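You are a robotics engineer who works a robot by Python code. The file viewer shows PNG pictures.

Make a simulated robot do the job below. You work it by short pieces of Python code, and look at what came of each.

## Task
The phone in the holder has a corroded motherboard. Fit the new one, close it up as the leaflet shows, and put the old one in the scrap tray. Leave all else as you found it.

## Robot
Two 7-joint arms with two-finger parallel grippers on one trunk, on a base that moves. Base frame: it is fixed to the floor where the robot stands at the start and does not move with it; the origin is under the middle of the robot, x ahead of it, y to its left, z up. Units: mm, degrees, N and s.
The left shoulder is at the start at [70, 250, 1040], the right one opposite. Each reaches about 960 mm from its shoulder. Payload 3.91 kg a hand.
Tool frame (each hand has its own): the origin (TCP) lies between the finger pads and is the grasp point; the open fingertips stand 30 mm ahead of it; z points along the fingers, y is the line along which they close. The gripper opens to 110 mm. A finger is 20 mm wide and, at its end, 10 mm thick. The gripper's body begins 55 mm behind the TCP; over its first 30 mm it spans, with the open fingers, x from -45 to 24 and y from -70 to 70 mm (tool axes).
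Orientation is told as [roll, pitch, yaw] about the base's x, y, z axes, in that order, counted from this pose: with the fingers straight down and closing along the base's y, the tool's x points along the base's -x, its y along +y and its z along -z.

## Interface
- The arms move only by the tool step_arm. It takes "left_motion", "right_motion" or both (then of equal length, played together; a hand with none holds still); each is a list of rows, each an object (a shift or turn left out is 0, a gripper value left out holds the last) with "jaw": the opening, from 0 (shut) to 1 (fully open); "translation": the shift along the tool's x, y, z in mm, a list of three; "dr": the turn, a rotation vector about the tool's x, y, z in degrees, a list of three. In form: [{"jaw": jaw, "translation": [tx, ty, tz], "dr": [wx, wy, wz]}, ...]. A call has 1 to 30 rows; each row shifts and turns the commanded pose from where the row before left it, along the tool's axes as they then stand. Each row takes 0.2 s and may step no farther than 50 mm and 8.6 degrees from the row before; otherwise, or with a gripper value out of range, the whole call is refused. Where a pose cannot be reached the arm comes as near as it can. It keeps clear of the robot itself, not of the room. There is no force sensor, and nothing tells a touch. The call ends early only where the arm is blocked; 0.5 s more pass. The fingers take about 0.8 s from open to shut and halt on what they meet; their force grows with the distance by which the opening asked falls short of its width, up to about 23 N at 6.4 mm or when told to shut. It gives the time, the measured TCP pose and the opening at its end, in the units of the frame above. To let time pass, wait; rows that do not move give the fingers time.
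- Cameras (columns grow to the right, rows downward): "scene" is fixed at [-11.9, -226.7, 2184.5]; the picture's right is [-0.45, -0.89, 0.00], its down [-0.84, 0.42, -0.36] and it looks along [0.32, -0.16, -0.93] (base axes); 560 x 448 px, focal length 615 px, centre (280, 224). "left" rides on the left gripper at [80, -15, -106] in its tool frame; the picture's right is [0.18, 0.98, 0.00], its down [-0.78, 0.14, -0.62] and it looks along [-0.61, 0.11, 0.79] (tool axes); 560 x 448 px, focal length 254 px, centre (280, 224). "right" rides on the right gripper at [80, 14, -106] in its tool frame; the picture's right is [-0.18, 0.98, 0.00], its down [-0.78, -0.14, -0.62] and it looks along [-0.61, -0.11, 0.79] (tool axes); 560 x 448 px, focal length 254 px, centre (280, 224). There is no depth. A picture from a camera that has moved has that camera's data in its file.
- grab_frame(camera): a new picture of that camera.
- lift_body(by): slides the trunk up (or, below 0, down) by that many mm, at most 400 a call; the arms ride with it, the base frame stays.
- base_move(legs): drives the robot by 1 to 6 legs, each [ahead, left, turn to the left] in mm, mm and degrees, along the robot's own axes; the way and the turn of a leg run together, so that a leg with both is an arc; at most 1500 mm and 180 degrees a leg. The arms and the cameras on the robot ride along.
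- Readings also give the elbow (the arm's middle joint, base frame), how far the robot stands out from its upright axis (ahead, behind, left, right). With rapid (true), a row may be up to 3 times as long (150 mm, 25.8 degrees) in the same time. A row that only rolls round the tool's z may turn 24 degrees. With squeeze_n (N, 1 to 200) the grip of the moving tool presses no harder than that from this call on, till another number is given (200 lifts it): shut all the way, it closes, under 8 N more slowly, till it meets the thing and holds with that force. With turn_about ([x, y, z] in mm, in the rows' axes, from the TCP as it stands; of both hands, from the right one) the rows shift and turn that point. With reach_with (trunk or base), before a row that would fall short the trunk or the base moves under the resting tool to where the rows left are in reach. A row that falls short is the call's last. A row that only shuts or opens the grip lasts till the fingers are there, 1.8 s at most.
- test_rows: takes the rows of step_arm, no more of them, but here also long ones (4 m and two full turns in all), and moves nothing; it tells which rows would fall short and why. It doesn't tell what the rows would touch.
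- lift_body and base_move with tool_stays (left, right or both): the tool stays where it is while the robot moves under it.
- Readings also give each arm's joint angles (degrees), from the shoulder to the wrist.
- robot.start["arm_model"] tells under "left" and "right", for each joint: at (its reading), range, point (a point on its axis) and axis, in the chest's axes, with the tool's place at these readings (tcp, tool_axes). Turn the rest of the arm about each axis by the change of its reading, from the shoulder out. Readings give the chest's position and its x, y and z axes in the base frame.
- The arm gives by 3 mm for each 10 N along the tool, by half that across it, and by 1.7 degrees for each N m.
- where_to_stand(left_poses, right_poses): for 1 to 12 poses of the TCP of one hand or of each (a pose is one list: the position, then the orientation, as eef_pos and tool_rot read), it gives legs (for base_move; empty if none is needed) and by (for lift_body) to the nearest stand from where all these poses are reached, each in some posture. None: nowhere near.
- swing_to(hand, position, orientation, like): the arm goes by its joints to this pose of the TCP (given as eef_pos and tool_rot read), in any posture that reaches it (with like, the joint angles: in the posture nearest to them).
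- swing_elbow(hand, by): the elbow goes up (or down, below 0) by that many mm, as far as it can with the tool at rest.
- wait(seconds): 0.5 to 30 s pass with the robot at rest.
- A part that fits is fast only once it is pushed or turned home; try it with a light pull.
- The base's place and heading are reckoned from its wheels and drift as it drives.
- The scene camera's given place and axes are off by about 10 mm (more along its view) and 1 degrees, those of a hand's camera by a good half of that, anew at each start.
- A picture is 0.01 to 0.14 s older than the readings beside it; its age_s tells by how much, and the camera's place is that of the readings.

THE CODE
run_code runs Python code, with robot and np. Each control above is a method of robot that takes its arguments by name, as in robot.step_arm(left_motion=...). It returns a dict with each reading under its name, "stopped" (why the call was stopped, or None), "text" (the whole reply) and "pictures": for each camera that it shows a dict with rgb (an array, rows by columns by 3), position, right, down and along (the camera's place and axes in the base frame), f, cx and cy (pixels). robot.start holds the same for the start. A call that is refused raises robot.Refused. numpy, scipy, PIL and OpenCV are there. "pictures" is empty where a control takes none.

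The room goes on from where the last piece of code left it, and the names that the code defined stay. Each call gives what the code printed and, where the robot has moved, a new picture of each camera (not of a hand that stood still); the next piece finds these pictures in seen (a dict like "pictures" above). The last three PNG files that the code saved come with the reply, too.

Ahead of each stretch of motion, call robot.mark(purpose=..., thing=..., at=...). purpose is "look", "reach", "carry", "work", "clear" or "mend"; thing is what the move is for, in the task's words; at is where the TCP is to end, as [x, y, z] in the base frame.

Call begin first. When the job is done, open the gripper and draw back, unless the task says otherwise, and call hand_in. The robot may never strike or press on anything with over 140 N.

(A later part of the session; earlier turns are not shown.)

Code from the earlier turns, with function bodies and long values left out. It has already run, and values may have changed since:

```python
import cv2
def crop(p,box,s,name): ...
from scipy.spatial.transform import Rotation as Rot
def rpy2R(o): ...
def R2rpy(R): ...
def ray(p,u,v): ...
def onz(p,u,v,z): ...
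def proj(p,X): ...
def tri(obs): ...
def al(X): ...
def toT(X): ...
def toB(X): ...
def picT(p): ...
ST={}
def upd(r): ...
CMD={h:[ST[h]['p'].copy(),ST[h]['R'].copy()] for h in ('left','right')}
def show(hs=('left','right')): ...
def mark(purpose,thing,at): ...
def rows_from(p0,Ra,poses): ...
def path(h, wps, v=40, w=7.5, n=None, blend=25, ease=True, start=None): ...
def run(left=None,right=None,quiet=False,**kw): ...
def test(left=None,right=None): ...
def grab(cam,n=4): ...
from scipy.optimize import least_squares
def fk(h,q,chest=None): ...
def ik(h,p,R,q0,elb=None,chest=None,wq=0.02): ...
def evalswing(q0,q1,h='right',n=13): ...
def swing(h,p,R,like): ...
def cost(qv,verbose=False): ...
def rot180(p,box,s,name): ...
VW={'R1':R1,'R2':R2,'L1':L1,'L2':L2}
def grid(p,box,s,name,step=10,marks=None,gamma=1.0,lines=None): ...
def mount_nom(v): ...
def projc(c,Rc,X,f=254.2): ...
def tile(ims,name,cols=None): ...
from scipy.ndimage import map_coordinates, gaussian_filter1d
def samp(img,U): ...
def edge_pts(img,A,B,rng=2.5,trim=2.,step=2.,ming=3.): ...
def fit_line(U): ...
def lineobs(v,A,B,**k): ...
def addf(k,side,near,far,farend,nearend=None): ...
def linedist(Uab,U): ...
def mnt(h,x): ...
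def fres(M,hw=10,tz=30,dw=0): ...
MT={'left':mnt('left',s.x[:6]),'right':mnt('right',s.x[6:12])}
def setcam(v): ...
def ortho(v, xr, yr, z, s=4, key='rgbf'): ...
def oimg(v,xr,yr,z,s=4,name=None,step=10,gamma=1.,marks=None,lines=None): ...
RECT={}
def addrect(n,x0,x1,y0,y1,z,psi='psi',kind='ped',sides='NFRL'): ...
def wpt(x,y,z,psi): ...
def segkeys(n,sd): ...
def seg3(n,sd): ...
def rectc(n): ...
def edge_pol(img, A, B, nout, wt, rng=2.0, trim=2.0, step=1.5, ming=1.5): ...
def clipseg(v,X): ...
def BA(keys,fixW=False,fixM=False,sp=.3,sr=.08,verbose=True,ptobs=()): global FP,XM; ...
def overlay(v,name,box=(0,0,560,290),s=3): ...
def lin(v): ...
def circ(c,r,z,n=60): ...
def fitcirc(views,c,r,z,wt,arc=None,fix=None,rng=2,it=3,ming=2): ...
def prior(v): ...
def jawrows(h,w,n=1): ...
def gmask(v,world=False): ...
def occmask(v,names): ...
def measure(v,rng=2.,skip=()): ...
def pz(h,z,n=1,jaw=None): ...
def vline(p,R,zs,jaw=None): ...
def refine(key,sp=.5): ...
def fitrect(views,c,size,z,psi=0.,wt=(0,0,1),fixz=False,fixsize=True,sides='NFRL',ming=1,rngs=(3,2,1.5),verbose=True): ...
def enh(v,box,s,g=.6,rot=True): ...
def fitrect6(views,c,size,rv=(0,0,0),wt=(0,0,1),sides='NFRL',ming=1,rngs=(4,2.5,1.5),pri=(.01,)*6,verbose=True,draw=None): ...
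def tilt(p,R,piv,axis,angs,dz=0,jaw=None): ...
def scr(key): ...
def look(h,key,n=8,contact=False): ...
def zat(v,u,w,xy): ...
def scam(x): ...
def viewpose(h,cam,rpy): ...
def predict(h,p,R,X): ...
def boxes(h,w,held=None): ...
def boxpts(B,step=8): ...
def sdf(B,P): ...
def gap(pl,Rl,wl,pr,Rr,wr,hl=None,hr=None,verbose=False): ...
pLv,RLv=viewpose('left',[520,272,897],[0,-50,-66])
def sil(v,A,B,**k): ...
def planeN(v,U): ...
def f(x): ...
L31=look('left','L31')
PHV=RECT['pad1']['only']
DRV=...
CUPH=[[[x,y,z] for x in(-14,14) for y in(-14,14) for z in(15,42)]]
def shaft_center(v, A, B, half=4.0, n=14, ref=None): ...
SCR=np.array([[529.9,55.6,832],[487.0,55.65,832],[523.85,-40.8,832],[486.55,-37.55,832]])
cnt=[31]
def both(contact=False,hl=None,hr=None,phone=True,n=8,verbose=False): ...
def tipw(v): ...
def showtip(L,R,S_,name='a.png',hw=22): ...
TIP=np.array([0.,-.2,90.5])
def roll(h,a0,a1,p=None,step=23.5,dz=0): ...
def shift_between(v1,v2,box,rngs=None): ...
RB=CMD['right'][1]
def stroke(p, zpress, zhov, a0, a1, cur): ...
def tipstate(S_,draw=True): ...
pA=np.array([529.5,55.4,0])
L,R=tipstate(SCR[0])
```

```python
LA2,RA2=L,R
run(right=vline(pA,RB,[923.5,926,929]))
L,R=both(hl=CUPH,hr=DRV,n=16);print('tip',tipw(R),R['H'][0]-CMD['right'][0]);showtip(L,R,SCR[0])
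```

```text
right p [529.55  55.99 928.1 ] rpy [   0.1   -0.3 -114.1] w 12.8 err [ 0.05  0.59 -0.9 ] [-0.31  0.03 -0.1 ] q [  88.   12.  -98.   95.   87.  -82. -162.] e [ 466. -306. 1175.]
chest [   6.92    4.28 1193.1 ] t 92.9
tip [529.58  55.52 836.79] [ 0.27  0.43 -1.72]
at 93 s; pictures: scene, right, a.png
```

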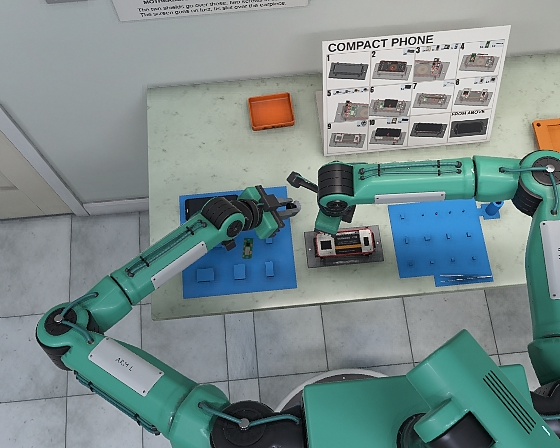

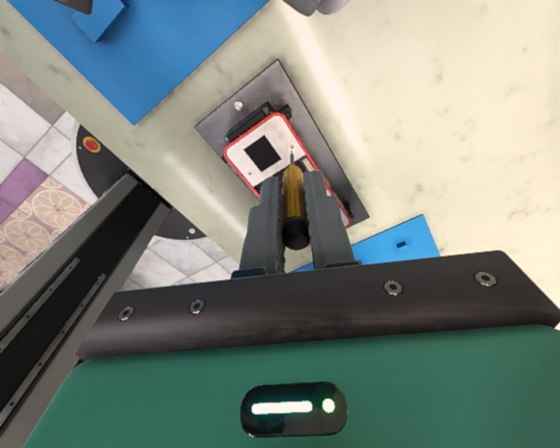

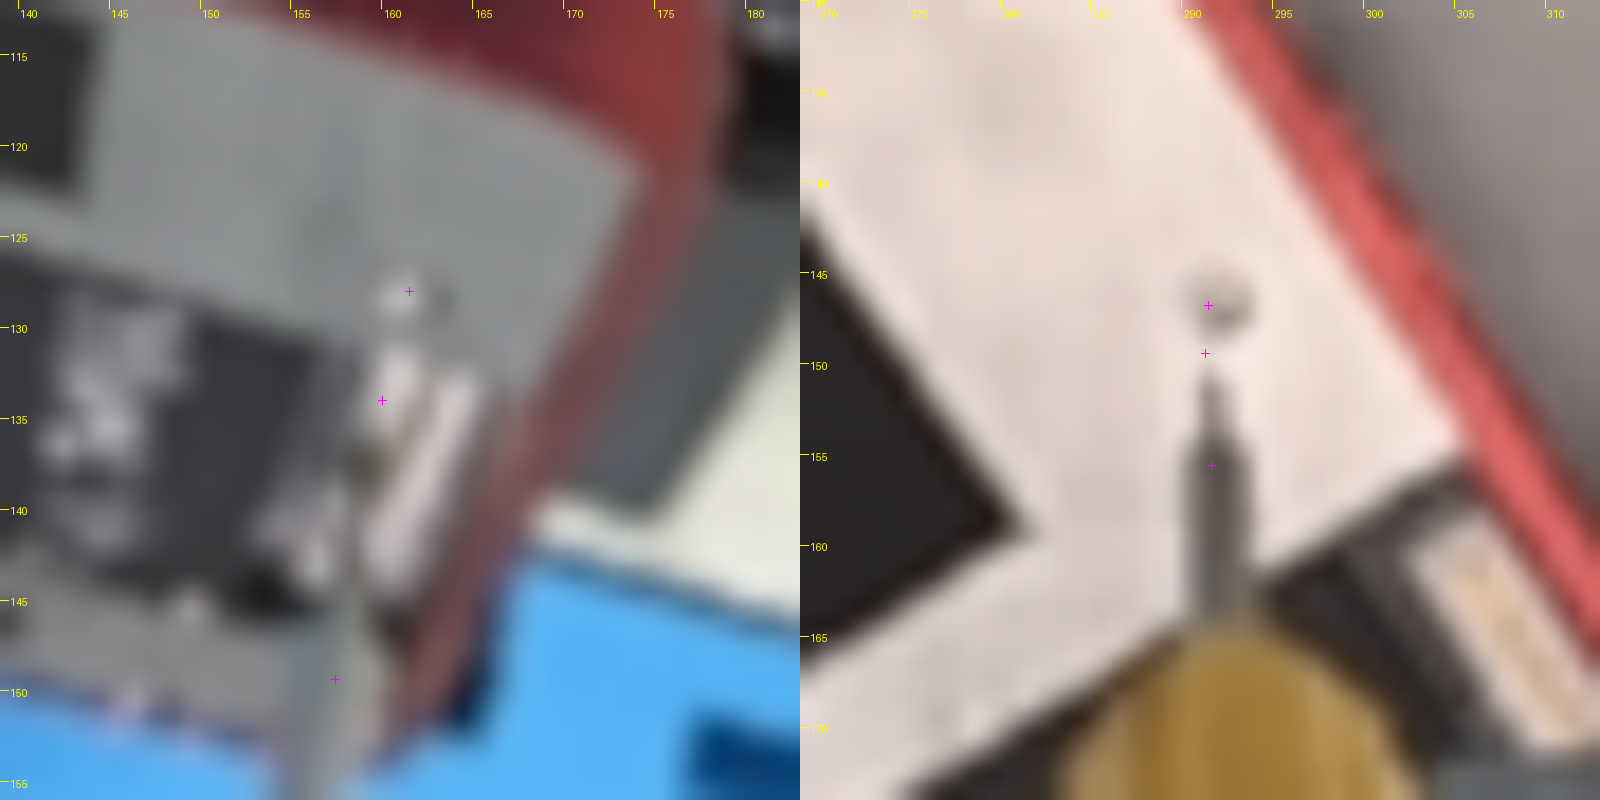

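```python
def toolview(v):
    c,Rc=MT[v['cam']];q=dict(v);q['position']=c;q['right'],q['down'],q['along']=Rc.T;return q
def prof_edge(v,u0,v0,v1,half,wt):
    vs=np.arange(v0,v1,.1);us=np.arange(-half,half+.01,.25);U=np.stack([u0+us[None,:]+0*vs[:,None],vs[:,None]+0*us[None,:]],-1)
    pr=(samp(v['rgbf'],U)@np.array(wt,np.float32)).mean(1);g=gaussian_filter1d(pr,5,order=1);i=np.argmax(g);w=np.clip(g-.6*g[i],0,None)*(np.abs(vs-vs[i])<1.5);return (w@vs)/w.sum()
def prof_u(v,v0,u0,u1,half,wt):
    us=np.arange(u0,u1,.1);vs=np.arange(-half,half+.01,.25);U=np.stack([us[:,None]+0*vs[None,:],v0+vs[None,:]+0*us[:,None]],-1)
    pr=(samp(v['rgbf'],U)@np.array(wt,np.float32)).mean(1);g=gaussian_filter1d(pr,5,order=1);o=[]
    for gg in (-g,g):
        i=np.argmax(gg);w=np.clip(gg-.6*gg[i],0,None)*(np.abs(us-us[i])<1.5);o.append((w@us)/w.sum())
    return np.mean(o)
def drv(v):
    return dict(capfar=prof_edge(v,296,244,254,3,[.3,.4,.3]),capnear=prof_edge(v,294.5,212,223,3,[-.6,-.4,0]),cone=prof_edge(v,292,160,168,1.5,[1,0,-1]),sh=prof_edge(v,291.7,151,157,1.5,[-.3,-.4,-.3]),ushaft=prof_u(v,156,287,297,1,[.3,.4,.3]))
for k in ['R30']+['R%d'%i for i in range(31,cnt[0]+1)]:
    print(k,round(R2rpy(VW[k]['H'][1])[2]),{a:round(b,2) for a,b in drv(VW[k]).items()},tipw(VW[k]))
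c,Rc=MT['right']
for z,xo in ((-15,-6.6),(-8,6.8),(58,2),(81.5,1.5)): print(z,projc(c,Rc,[xo,0,z]),projc(c,Rc,[xo+1,0,z])-projc(c,Rc,[xo,0,z]),projc(c,Rc,[xo,0,z+1])-projc(c,Rc,[xo,0,z]))
```

```text
R30 0 {'capfar': np.float64(249.66), 'capnear': np.float64(216.02), 'cone': np.float64(166.19), 'sh': np.float64(154.99), 'ushaft': np.float64(290.94)} [ 564.22 -345.05  804.33]
R31 -72 {'capfar': np.float64(249.76), 'capnear': np.float64(216.09), 'cone': np.float64(164.08), 'sh': np.float64(153.24), 'ushaft': np.float64(291.79)} [529.67  56.5  840.49]
R32 -72 {'capfar': np.float64(249.76), 'capnear': np.float64(216.04), 'cone': np.float64(164.1), 'sh': np.float64(153.22), 'ushaft': np.float64(291.78)} [530.06  54.96 835.11]
R33 -72 {'capfar': np.float64(249.77), 'capnear': np.float64(216.01), 'cone': np.float64(164.21), 'sh': np.float64(153.27), 'ushaft': np.float64(291.81)} [530.21  55.51 831.1 ]
R34 17 {'capfar': np.float64(249.78), 'capnear': np.float64(215.96), 'cone': np.float64(164.02), 'sh': np.float64(153.05), 'ushaft': np.float64(291.7)} [530.31  55.84 831.28]
R35 -114 {'capfar': np.float64(250.19), 'capnear': np.float64(215.94), 'cone': np.float64(164.64), 'sh': np.float64(153.77), 'ushaft': np.float64(291.9)} [530.39  56.07 831.33]
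R36 -114 {'capfar': np.float64(250.14), 'capnear': np.float64(215.92), 'cone': np.float64(164.68), 'sh': np.float64(153.6), 'ushaft': np.float64(291.84)} [530.71  56.03 834.09]
R37 -114 {'capfar': np.float64(250.01), 'capnear': np.float64(215.88), 'cone': np.float64(165.1), 'sh': np.float64(154.2), 'ushaft': np.float64(291.96)} [530.11  55.49 832.15]
R38 -114 {'capfar': np.float64(250.07), 'capnear': np.float64(215.88), 'cone': np.float64(165.09), 'sh': np.float64(154.23), 'ushaft': np.float64(291.99)} [529.58  55.52 836.79]
-15 [298.32 247.54] [-0.28 -1.51] [-0.09 -1.43]
-8 [293.88 216.72] [-0.31 -1.7 ] [-0.06 -1.26]
58 [292.14 164.95] [-0.22 -1.34] [-0.03 -0.63]
81.5 [291.52 152.08] [-0.2  -1.25] [-0.03 -0.52]
at 93 s; pictures: none, as the robot has not moved
```

```python
def esttip(R):
    global TIP
    d=drv(R);x=.6*(-(d['sh']-153.24)/1.25*102/93.5)+.4*(-(d['cone']-164.09)/1.34*102/70)
    y=-.2+((d['ushaft']-291.79)+.2*x*.85)/1.24
    TIP=np.array([x,y,90.5]);return TIP
def tipcmd(): return CMD['right'][0]+CMD['right'][1]@TIP
def tp(X,a): R=rpy2R([0,0,a]);return (np.array(X,float)-R@TIP,R,None)
def troll(X0,X1,a0,a1,step=23.5):
    n=int(np.ceil(abs(a1-a0)/step));return [tp(np.array(X0)+(np.array(X1)-np.array(X0))*(i+1)/n,a0+(a1-a0)*(i+1)/n) for i in range(n)]
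def tipstate(S_,draw=True,contact=True):
    L,R=both(contact='right' if contact else False,hl=CUPH,hr=DRV);esttip(R);t=tipw(R)
    print('tip',t,'off',t-S_,'trk',t-tipcmd(),'TIP',TIP[:2],'q7',ST['right']['q'][6])
    if draw: showtip(L,R,S_)
    return L,R,t
SCR[0]=[530.2,55.65,831.2]
esttip(R);X0=tipcmd();Xh=SCR[0]+[-.4,-.2,4.2]
rows=troll(X0,Xh,246,-80);test(right=rows)
run(right=rows,quiet=True)
L,R,t=tipstate(SCR[0],contact=False)
```

```text
every row is in reach
tip [530.69  54.44 833.94] off [ 0.49 -1.21  2.74] trk [ 0.87 -1.02 -1.46] TIP [-0.95 -0.15] q7 163.4
at 96 s; pictures: scene, right, a.png
```

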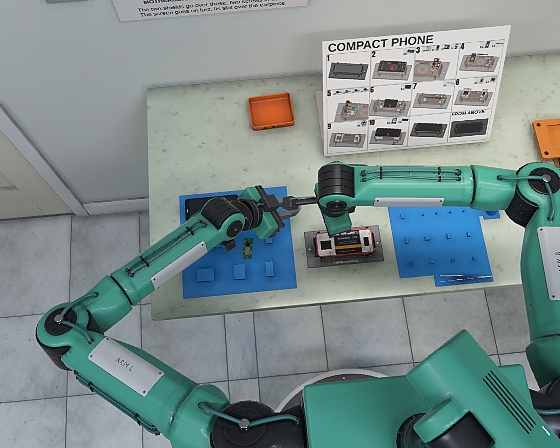

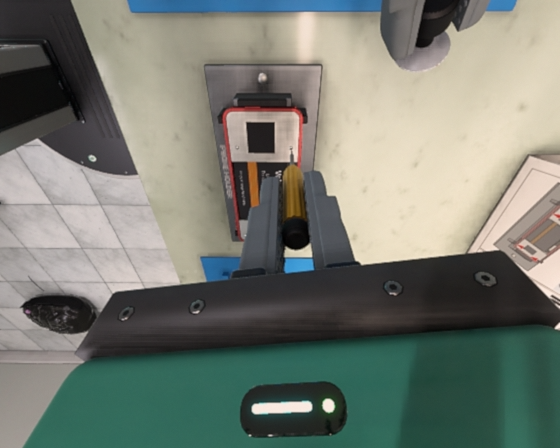

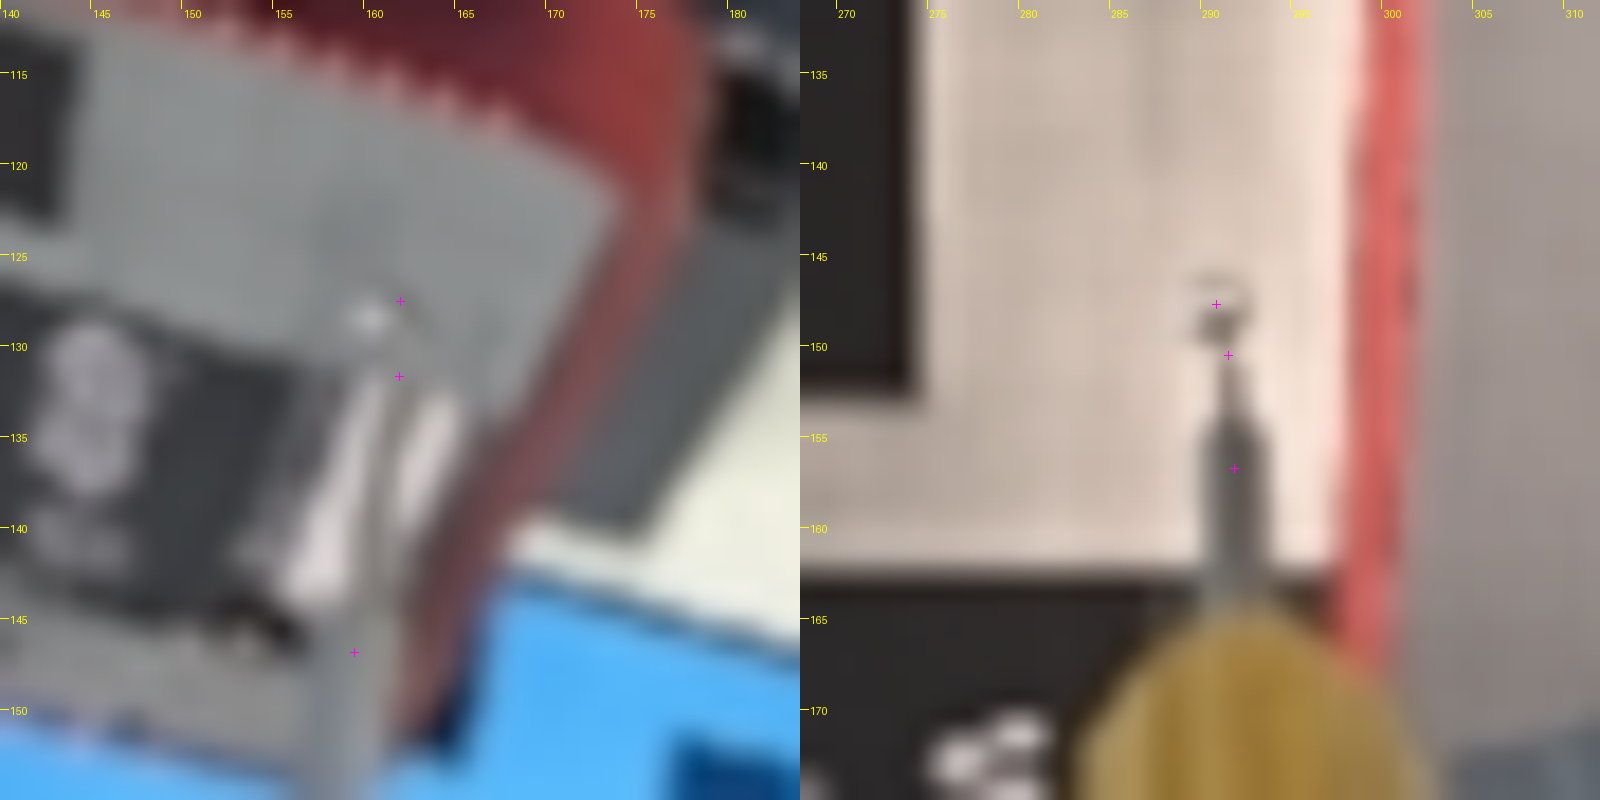

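```python
def nudge(t,S_,dz,a,n=2):
    # shift the command so that the measured tip t goes to S_+dz
    X0=tipcmd();X1=X0+(S_+[0,0,dz]-t)
    rows=[tp([X1[0],X1[1],X0[2]+(X1[2]-X0[2])*(i+1)/n],a) for i in range(n)]
    run(right=rows,quiet=True)
nudge(t,SCR[0],1.7,-80)
L,R,t=tipstate(SCR[0],contact=False)
```

```text
tip [529.95  55.68 833.24] off [-0.25  0.03  2.04] trk [ 0.63 -0.97 -1.12] TIP [-0.97 -0.16] q7 163.3
at 97 s; pictures: scene, a.png
```

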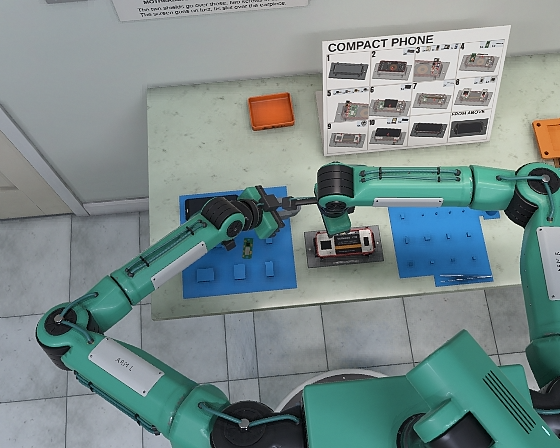

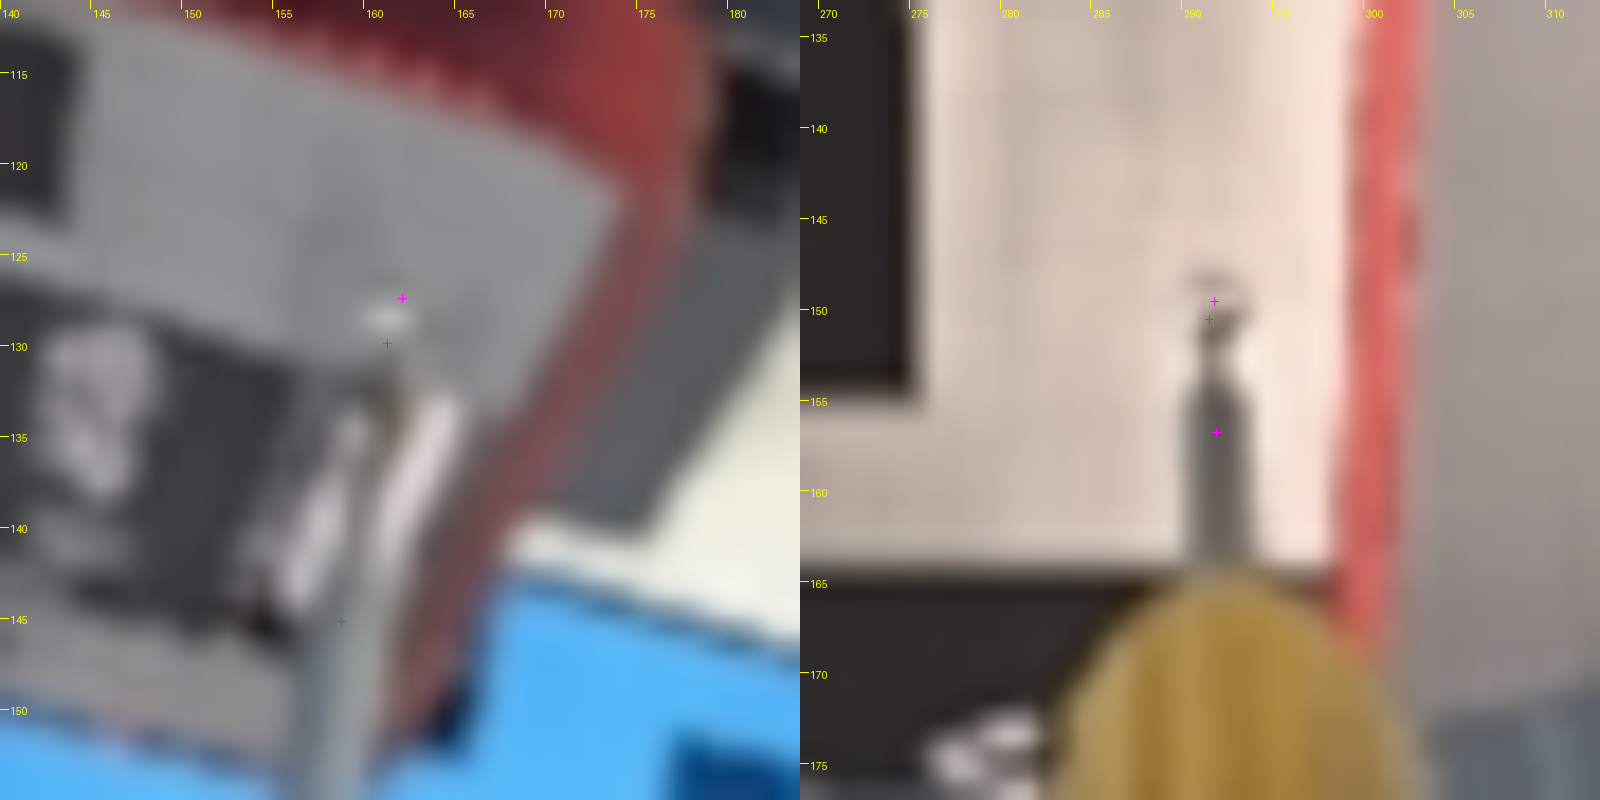

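```python
nudge(t,SCR[0],-1.2,-80,n=3)
L,R,t=tipstate(SCR[0],draw=False)
def turn(a0,a1,drift=(0.1,-1.2),dz=0.):
    X0=tipcmd();n=int(np.ceil(abs(a1-a0)/23.5));rows=[]
    for i in range(n):
        s_=(i+1)/n;g=np.interp(s_,[0,.28,1],[0,.58,1])
        rows.append(tp(X0+[drift[0]*g,drift[1]*g,dz*s_],a0+(a1-a0)*s_))
    run(right=rows,quiet=True)
turn(-80,248)
L,R,t=tipstate(SCR[0])
```

```text
tip [530.09  55.44 831.78] off [-0.11 -0.21  0.58] trk [ 0.51 -1.1   0.66] TIP [-1.05 -0.17] q7 163.3
tip [530.03  55.5  832.07] off [-0.17 -0.15  0.87] trk [0.68 0.34 0.95] TIP [-1.34 -0.41] q7 -164.1
at 101 s; pictures: scene, right, a.png
```

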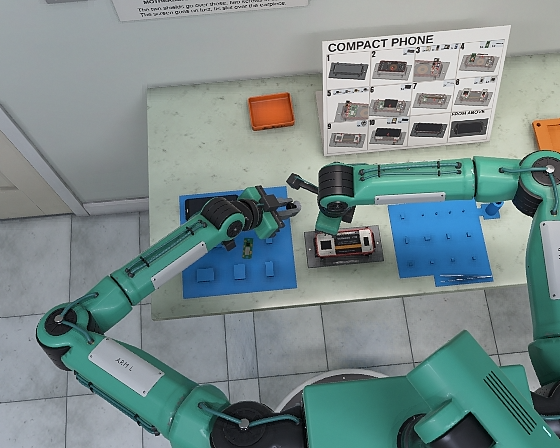

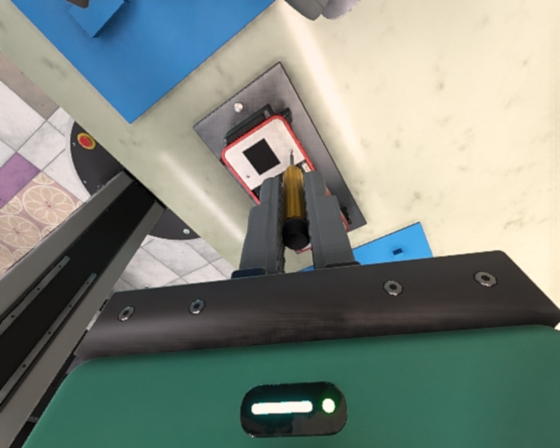

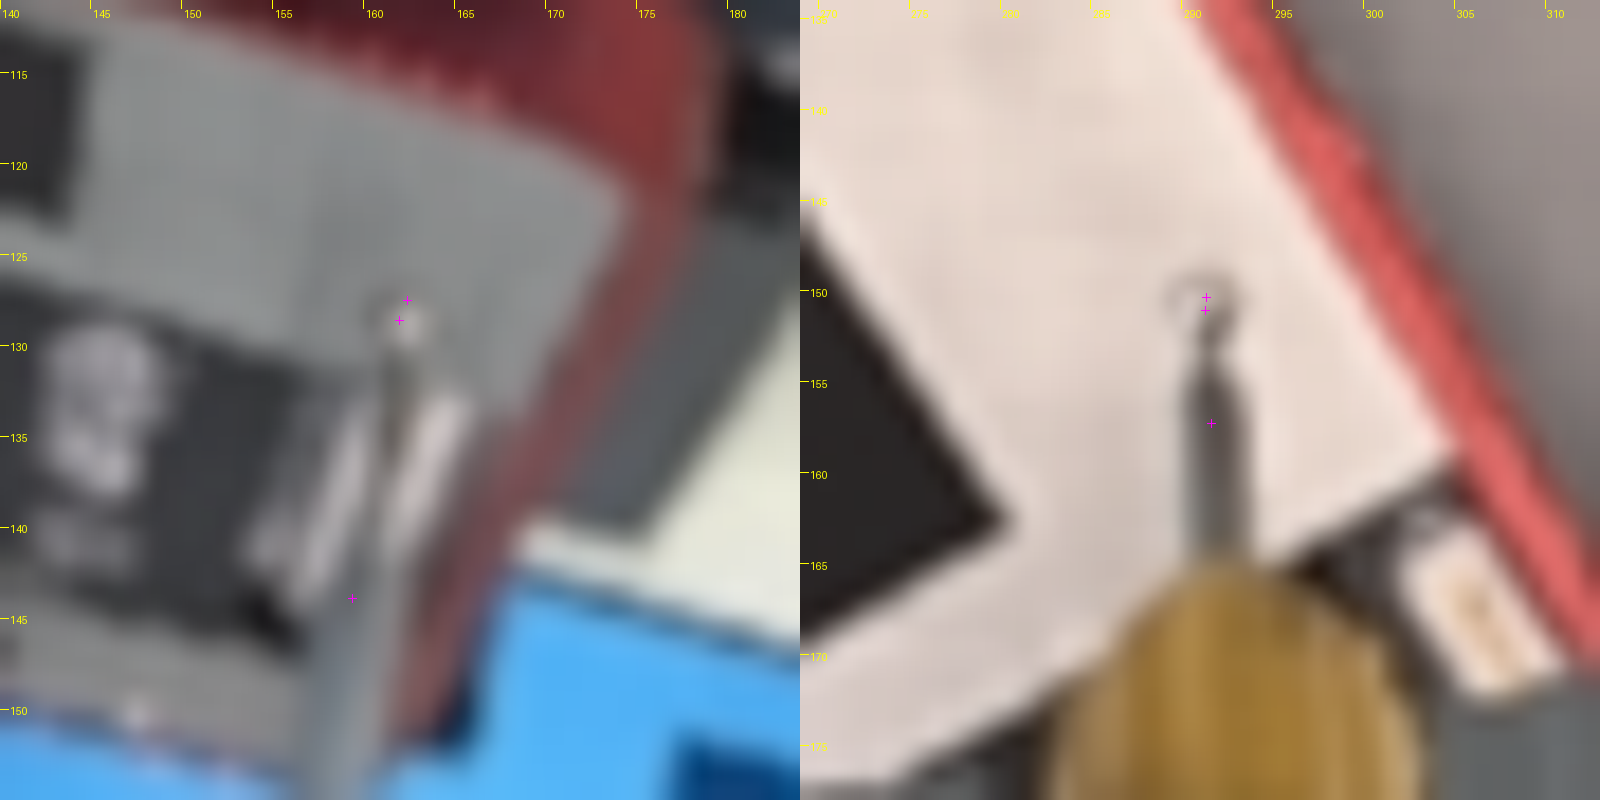

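```python
def lift(dz,a,n=2):
    X0=tipcmd();run(right=[tp(X0+[0,0,dz*(i+1)/n],a) for i in range(n)],quiet=True)
lift(7.5,248)
L,R,t=tipstate(SCR[0],contact=False)
```

```text
tip [529.87  54.02 837.21] off [-0.33 -1.63  6.01] trk [ 0.36 -1.42 -1.41] TIP [-1.01 -0.36] q7 -163.7
at 102 s; pictures: scene, right, a.png
```

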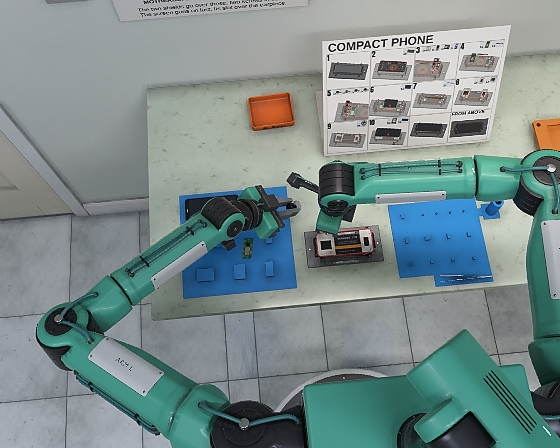

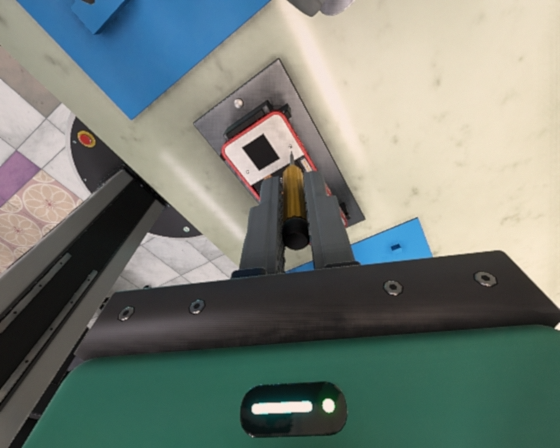

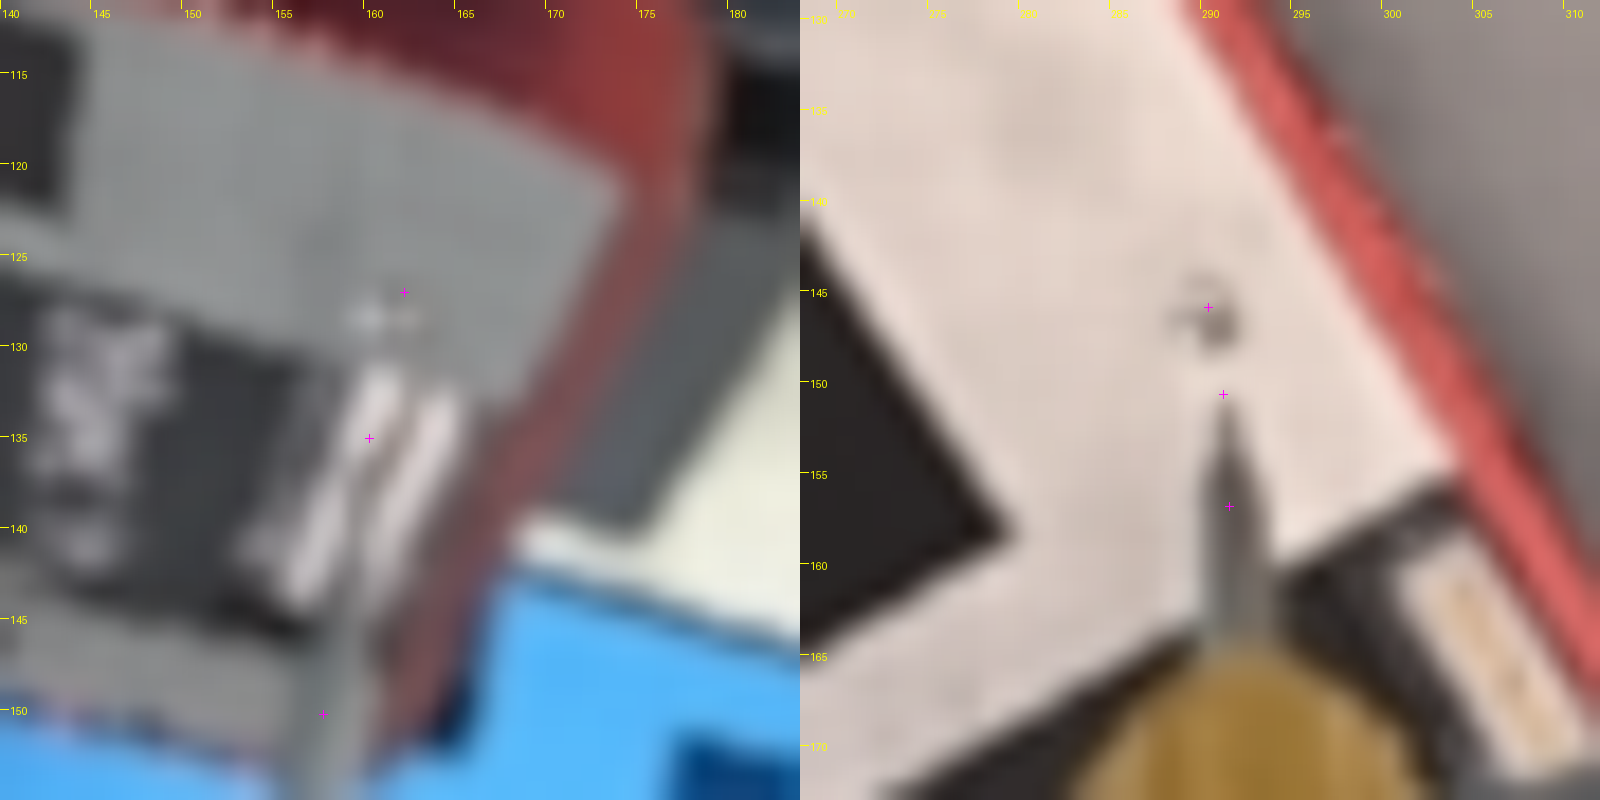

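```python
ZS={}
def cycle(k,t,cur,a0=-80,a1=248,zh=None,press=1.4,liftz=6.5):
    S_=SCR[k].copy();S_[2]=ZS.get(k,831.2) if zh is None else zh
    X0=tipcmd();Xh=X0+(S_+[0,0,2.6]-t)
    if abs(cur-a0)>1:
        run(right=troll(X0,Xh,cur,a0),quiet=True);L,R,t=tipstate(S_,draw=False,contact=False)
    if np.linalg.norm((t-S_)[:2])>.55 or t[2]-S_[2]>5:
        nudge(t,S_,2.,a0);L,R,t=tipstate(S_,draw=False,contact=False)
    X0=tipcmd();X1=X0+(S_-[0,0,press]-t)
    run(right=[tp([X1[0],X1[1],z],a0) for z in (X0[2]-.5,(X0[2]+X1[2])/2,X1[2])],quiet=True)
    L,R,t=tipstate(S_,draw=False);z0=t[2]
    turn(a0,a1,drift=(0,0),dz=.3*np.sign(a1-a0))
    L,R,t=tipstate(S_,draw=False);ZS[k]=t[2];print('   z %.2f -> %.2f'%(z0,t[2]))
    lift(liftz,a1);return tipstate(S_,contact=False)
ZS[0]=832.05
L,R,t=cycle(0,t,248)
```

```text
tip [530.15  56.5  834.31] off [-0.05  0.85  2.26] trk [ 0.16 -0.34 -1.75] TIP [-1.27 -0.24] q7 163.5
tip [530.3   55.46 834.71] off [ 0.1  -0.19  2.66] trk [ 0.26 -0.65 -1.09] TIP [-1.15 -0.22] q7 163.9
tip [530.98  55.42 832.59] off [ 0.78 -0.23  0.54] trk [ 1.04 -0.86  0.86] TIP [-1.18 -0.22] q7 163.7
tip [530.01  55.6  832.41] off [-0.19 -0.05  0.36] trk [ 0.28 -0.47  0.37] TIP [-1.45 -0.34] q7 -164.1
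   z 832.59 -> 832.41
tip [529.85  55.57 836.18] off [-0.35 -0.08  4.13] trk [ 0.09 -0.59 -2.35] TIP [-1.36 -0.35] q7 -163.8
at 110 s; pictures: scene, a.png
```

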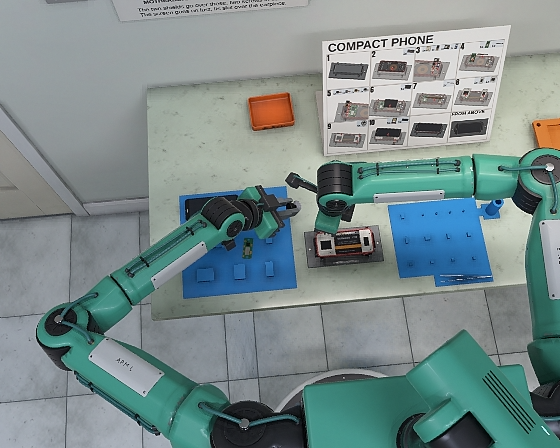

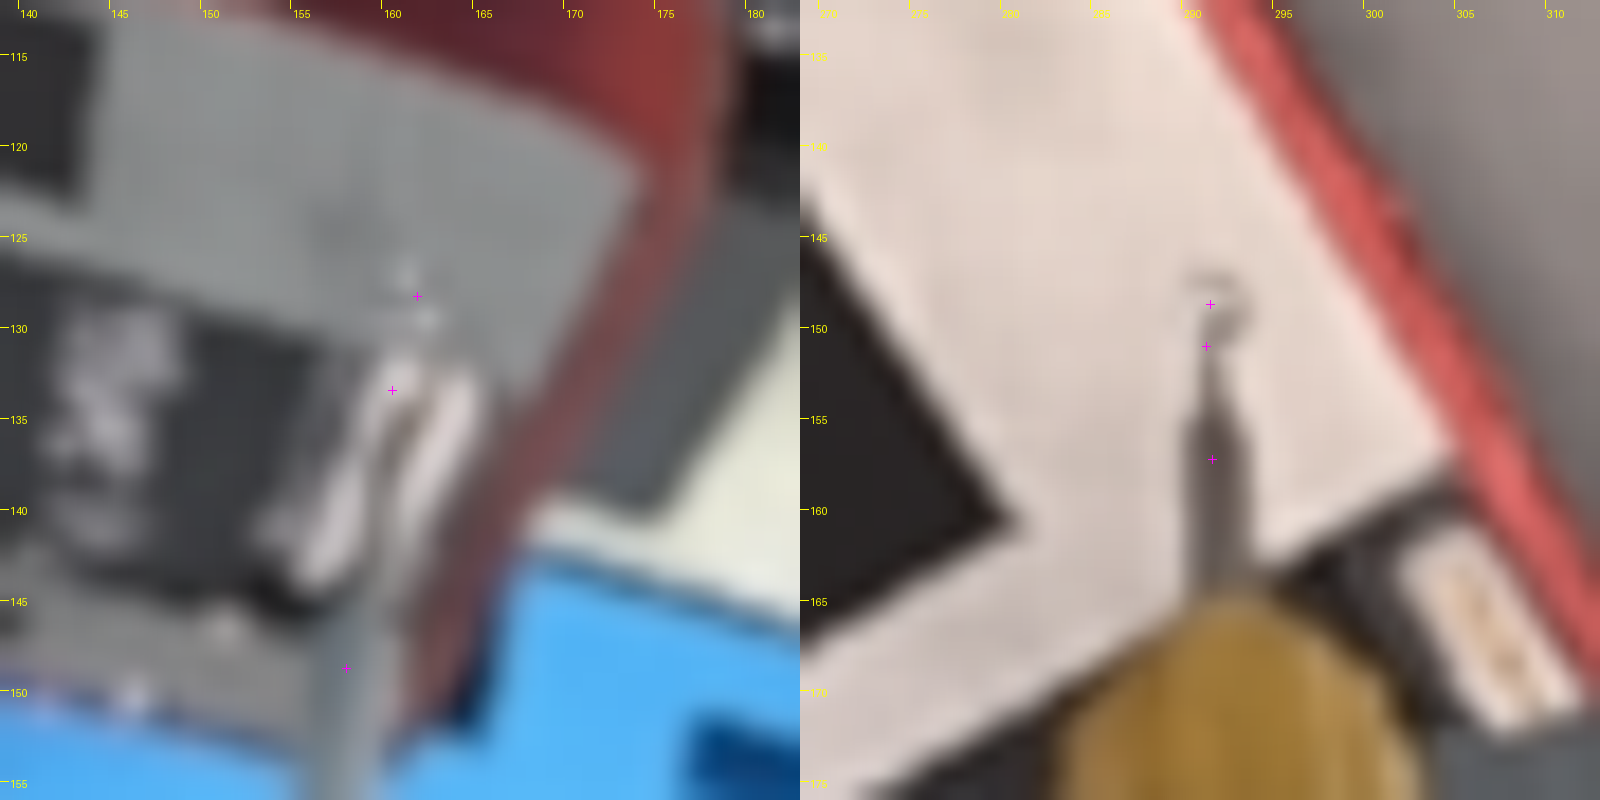

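```python
L,R,t=cycle(0,t,248,liftz=7.5)
```

```text
tip [530.7   55.4  835.27] off [ 0.5  -0.25  2.86] trk [ 0.48 -0.83 -2.09] TIP [-1.39 -0.24] q7 163.9
tip [530.3   55.53 834.48] off [ 0.1  -0.12  2.07] trk [ 0.56 -0.95 -2.02] TIP [-1.4  -0.22] q7 163.8
tip [530.06  55.39 832.32] off [-0.14 -0.26 -0.09] trk [ 0.43 -1.17 -0.71] TIP [-1.44 -0.23] q7 163.7
tip [530.89  55.06 832.96] off [ 0.69 -0.59  0.55] trk [ 1.37 -1.38 -0.37] TIP [-1.58 -0.29] q7 -164.2
   z 832.32 -> 832.96
tip [530.92  55.22 838.17] off [ 0.72 -0.43  5.76] trk [ 1.28 -1.39 -2.66] TIP [-1.39 -0.23] q7 -163.8
at 119 s; pictures: scene, a.png
```

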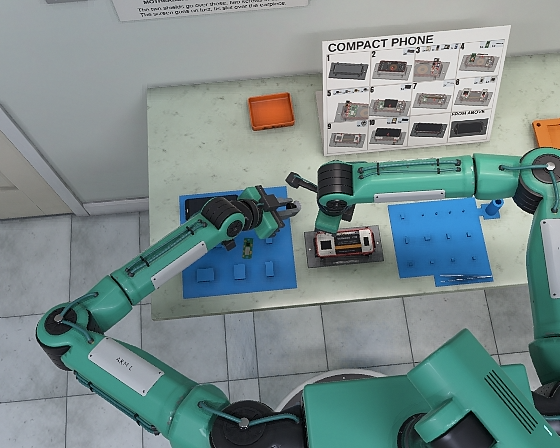

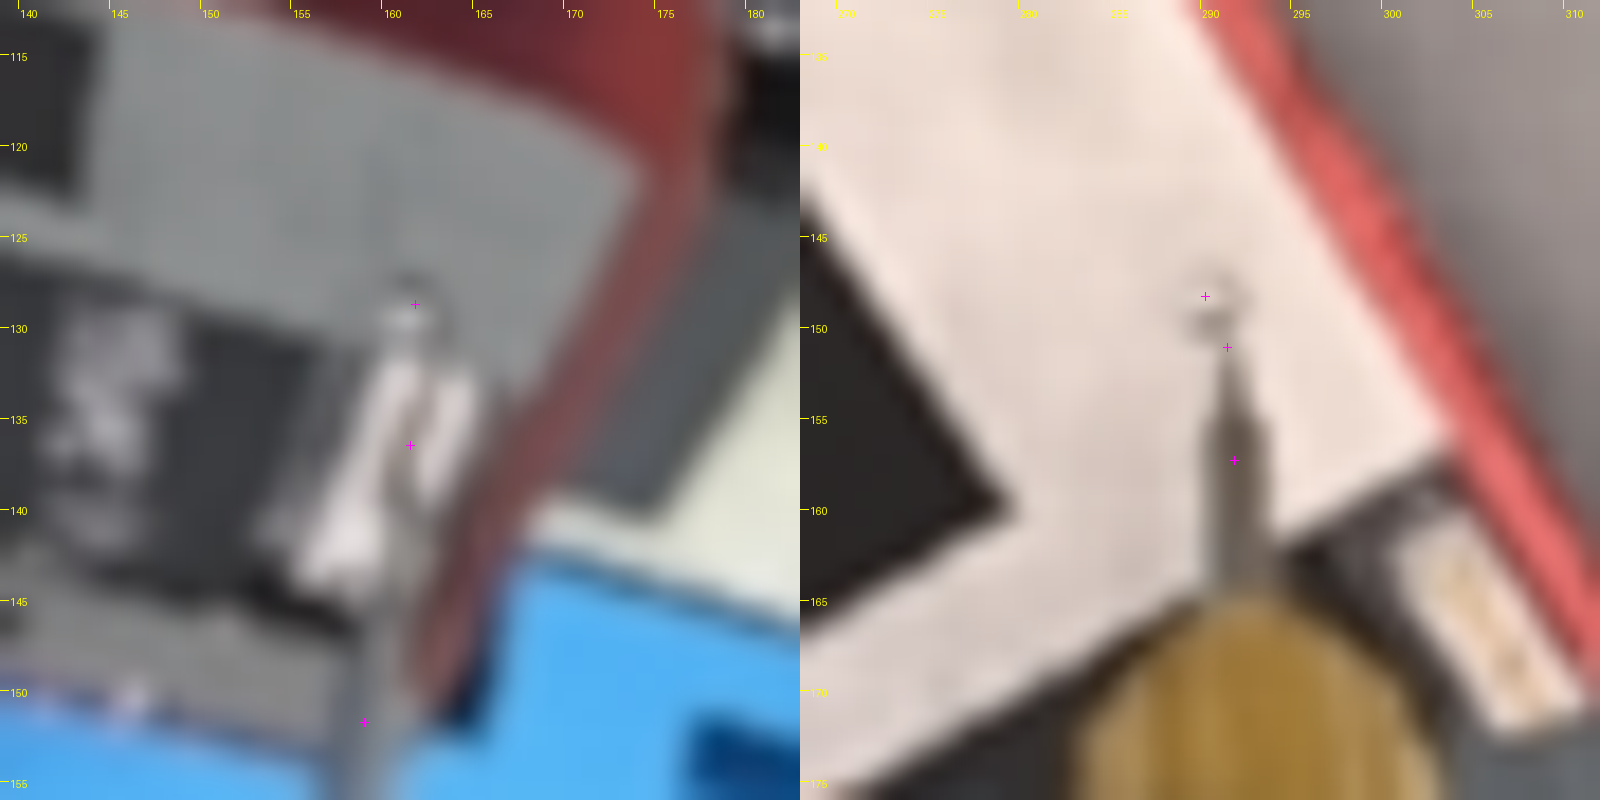

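```python
for i in range(31,cnt[0]+1):
    v=VW['R%d'%i];l=VW['L%d'%i]
    if 'cp' in v: print(i,round(R2rpy(v['H'][1])[2]),'read',(v['tp']+v['Hc'][0])/2-v['cp'],'vis-read',v['H'][0]-(v['tp']+v['Hc'][0])/2,'rot',Rot.from_matrix(v['H'][1]@v['cR'].T).as_rotvec(degrees=True),'| left',l['H'][0]-pLv)
show()
```

```text
31 -72 read [ 0.16 -0.08 -2.01] vis-read [-0.06  0.72  0.01] rot [ 0.08 -0.1  -0.09] | left [-0.2   1.49  0.21]
32 -72 read [-0.02 -0.72 -0.06] vis-read [ 0.15  0.33 -0.83] rot [ 0.07 -0.08 -0.09] | left [-0.25  1.54  0.19]
33 -72 read [0. 0. 0.] vis-read [-0.34  0.55 -0.84] rot [ 0.02 -0.   -0.  ] | left [-0.34  1.46  0.36]
34 17 read [0. 0. 0.] vis-read [-0.49  0.29 -0.28] rot [ 0.04 -0.07 -0.73] | left [-0.37  1.52  0.16]
35 -114 read [0. 0. 0.] vis-read [-0.74  0.26 -0.1 ] rot [-0.03 -0.01 -0.18] | left [-0.71  1.47  0.34]
36 -114 read [ 0.93  0.44 -1.05] vis-read [-0.21 -0.04 -0.86] rot [-0.16 -0.14 -0.06] | left [-0.03  1.5   0.14]
37 -114 read [0. 0. 0.] vis-read [-0.25  1.17 -0.61] rot [-0.03 -0.04 -0.34] | left [-0.54  1.46  0.06]
38 -114 read [ 0.23  0.42 -0.54] vis-read [ 0.03  0.01 -1.17] rot [-0.25  0.   -0.1 ] | left [-0.29  1.46  0.4 ]
39 -80 read [ 1.87 -1.34 -0.44] vis-read [-0.96  0.71 -1.03] rot [-0.25  0.02  0.04] | left [-0.28  1.48  0.04]
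40 -80 read [ 1.2  -0.97 -0.36] vis-read [-0.62  0.44 -0.76] rot [-0.28 -0.03  0.02] | left [-0.34  1.53  0.23]
41 -80 read [0. 0. 0.] vis-read [-0.89 -0.22 -0.25] rot [ 0.04 -0.03  0.04] | left [-0.34  1.48  0.32]
42 -112 read [0. 0. 0.] vis-read [-1.08  1.31 -0.67] rot [ 0.   -0.03 -0.29] | left [-0.58  1.45  0.18]
43 -112 read [ 0.18 -2.04 -1.19] vis-read [ 0.09  0.9  -0.22] rot [-0.18 -0.06 -0.23] | left [-0.4   1.33  0.49]
44 -80 read [-0.38 -0.17 -0.55] vis-read [ 0.32  0.28 -1.2 ] rot [-0.28 -0.13  0.15] | left [-0.53  1.4   0.02]
45 -80 read [ 0.49 -0.17  0.17] vis-read [-0.39 -0.03 -1.26] rot [-0.29 -0.11 -0.23] | left [-0.25  1.47  0.22]
46 -80 read [0. 0. 0.] vis-read [-0.52 -0.02 -0.87] rot [ 0.03 -0.01  0.01] | left [-0.52  1.52  0.41]
47 -112 read [0. 0. 0.] vis-read [-0.3   0.1  -0.69] rot [-0.02 -0.03 -0.25] | left [-0.86  1.43  0.41]
48 -112 read [ 1.44 -0.34 -1.51] vis-read [-1.28  0.11 -0.84] rot [-0.24  0.04 -0.25] | left [-0.33  1.51  0.38]
49 -80 read [ 0.76 -0.49 -1.13] vis-read [-0.13 -0.14 -0.97] rot [-0.13  0.09  0.01] | left [-0.23  1.52  0.47]
50 -80 read [ 1.16 -1.28 -1.9 ] vis-read [-0.57  0.66 -0.13] rot [-0.2   0.02 -0.04] | left [-0.27  1.53  0.22]
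51 -80 read [0. 0. 0.] vis-read [-0.57  0.33  0.19] rot [ 0.01 -0.01  0.07] | left [-0.35  1.42  0.31]
52 -112 read [0. 0. 0.] vis-read [-0.47  0.65 -0.53] rot [-0.02 -0.04 -0.12] | left [-0.57  1.51  0.28]
53 -112 read [ 0.78 -1.74 -1.86] vis-read [ 0.34  0.75 -0.8 ] rot [-0.25 -0.1  -0.08] | left [-0.29  1.48  0.38]
left p [586.22 152.46 887.1 ] rpy [  0.3 -50.3 -66.3] w 18.5 err [-0.34  1.45  0.9 ] [-0.2  -0.3  -0.07] q [ 62.  54. -83. 107.  87. -32. -24.] e [ 293.  567. 1083.]
right p [530.9   55.55 928.5 ] rpy [   0.1   -0.2 -112.1] w 12.8 err [ 0.51 -2.26 -2.83] [-0.22 -0.02 -0.1 ] q [  89.   11. -100.   95.   88.  -80. -164.] e [ 471. -304. 1187.]
chest [   6.01    3.6  1196.3 ] t 119.1
at 119 s; pictures: none, as the robot has not moved
```

```python
PC=np.array([508.3,19.7])
def phoneT(d):
    R=Rot.from_euler('z',d[2],degrees=True).as_matrix();c=np.r_[PC,0];return R,c+np.r_[d[:2],0]-R@c
PD=np.zeros(3)
def fitviews(vs,sp=.7,sr=.08,prev=None):
    global PD
    O=[(i,seg3(n,sd),RECT[n]['kind']=='phone',U,sg) for i,v in enumerate(vs) for n,sd,U,sg in v['obs']]
    if not O: return
    vi=np.array([o[0] for o in O]);X=np.array([o[1] for o in O]);ph=np.array([o[2] for o in O]);UU=np.array([o[3] for o in O]);SG=np.array([o[4] for o in O])
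    def poses(x): return [(v['H0'][0]+d[:3],Rot.from_rotvec(d[3:],degrees=True).as_matrix()@v['H0'][1]) for v,d in zip(vs,x[3:].reshape(-1,6))]
    def f(x):
        H=poses(x);C=np.array([p+R@MT[v['cam']][0] for v,(p,R) in zip(vs,H)]);Rc=np.array([R@MT[v['cam']][1] for v,(p,R) in zip(vs,H)])
        Q,q=phoneT(x[:3]);Y=X.copy();Y[ph]=X[ph]@Q.T+q
        N=np.einsum('ni,nij->nj',np.cross(Y[:,0]-C[vi],Y[:,1]-C[vi]),Rc[vi]);N/=np.linalg.norm(N[:,:2],axis=1)[:,None]
        e=((N[:,None,0]*(UU[...,0]-280)+N[:,None,1]*(UU[...,1]-224)+N[:,None,2]*254.2)/SG[:,None]).ravel();e=np.sign(e)*np.sqrt(4*np.log1p(e*e/4))
        return np.r_[e,x[:3]/[.4,.4,.3],(x[3:].reshape(-1,6)/np.array([sp]*3+[sr]*3)).ravel()]
    s_=least_squares(f,np.r_[PD,np.concatenate([v.get('dH',np.zeros(6)) for v in vs])]);PD=s_.x[:3].copy()
    for v,H,d in zip(vs,poses(s_.x),s_.x[3:].reshape(-1,6)): v['H']=H;v['dH']=d;v['PD']=PD.copy();setcam(v)
    return np.sqrt(np.mean(s_.fun[:2*len(O)]**2))
def inphone(X,d=None): Q,q=phoneT(PD if d is None else d);return (np.asarray(X,float)-q)@Q
def fromphone(X,d=None): Q,q=phoneT(PD if d is None else d);return np.asarray(X,float)@Q.T+q
def both(contact=False,hl=None,hr=None,phone=True,n=8,hands=('left','right')):
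    cnt[0]+=1;out=[]
    for h,k,hd in (('left','L%d'%cnt[0],hl),('right','R%d'%cnt[0],hr)):
        if h not in hands: continue
        v=look(h,k,n,contact=contact in (h,'both'));v['held']=hd or []
        if phone: PHV.append(k)
        out.append(v)
    for rg_ in (3,2,1.5):
        for v in out: measure(v,rg_)
        fitviews(out)
    return out
for i in (33,34,35,37,41,42,46,47,51,52):
    L_,R_=VW['L%d'%i],VW['R%d'%i];rms=fitviews([L_,R_]);esttip(R_);print(i,round(rms,2),PD,inphone(tipw(R_)))
def tipstate(S_,draw=True,contact=True):
    L,R=both(contact='right' if contact else False,hl=CUPH,hr=DRV);esttip(R);t=inphone(tipw(R))
    print('tip',t,'off',t-S_,'trk',tipw(R)-tipcmd(),'TIP',TIP[:2],'phone',PD,'q7',ST['right']['q'][6])
    if draw: showtip(L,R,fromphone(S_))
    return L,R,t
```

```text
33 0.64 [-0.06 -0.12 -0.01] [530.24  55.44 831.11]
34 0.54 [ 0.22 -0.03  0.04] [530.18  55.74 831.25]
35 0.73 [ 0.18 -0.11 -0.1 ] [530.15  55.65 831.37]
37 0.76 [ 0.19 -0.09 -0.08] [529.7   54.69 832.2 ]
41 0.66 [ 0.1  -0.16 -0.06] [530.06  55.48 831.78]
42 0.76 [ 0.22 -0.09 -0.1 ] [529.99  55.56 832.11]
46 0.65 [ 0.11 -0.16 -0.01] [530.96  55.44 832.6 ]
47 0.76 [ 0.2  -0.03 -0.1 ] [529.96  55.65 832.39]
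51 0.68 [ 0.14 -0.26 -0.08] [530.01  55.45 832.31]
52 0.72 [ 0.22 -0.18 -0.07] [530.86  55.14 833.06]
at 119 s; pictures: none, as the robot has not moved
```

```python
SCR[0]=[530.08,55.57,831.1]
esttip(R);t=inphone(tipw(R),R.get('PD',np.zeros(3)))
L,R,t=cycle(0,t,248,a0=-78,a1=243,zh=832.65,press=1.9,liftz=8.5)
```

```text
tip [529.36  56.35 835.55] off [-0.72  0.78  2.9 ] trk [ 0.78 -0.82 -2.35] TIP [-1.47 -0.23] phone [ 0.17 -0.25 -0.12] q7 161.3
tip [529.5   55.17 834.77] off [-0.58 -0.4   2.12] trk [ 0.19 -1.25 -2.23] TIP [-1.4  -0.24] phone [ 0.15 -0.22 -0.09] q7 161.2
tip [530.37  55.56 832.66] off [ 0.29 -0.01  0.01] trk [ 0.43 -0.95 -0.32] TIP [-1.65 -0.25] phone [ 0.11 -0.13 -0.15] q7 161.5
tip [530.97  55.56 833.08] off [ 0.89 -0.01  0.43] trk [ 1.1  -1.   -0.21] TIP [-1.58 -0.33] phone [ 0.18 -0.11 -0.08] q7 -159.4
   z 832.66 -> 833.08
tip [530.96  55.52 839.06] off [ 0.88 -0.05  6.41] trk [ 0.96 -1.29 -2.73] TIP [-1.39 -0.28] phone [ 0.18 -0.21 -0.07] q7 -159.0
at 128 s; pictures: scene, right, a.png
```

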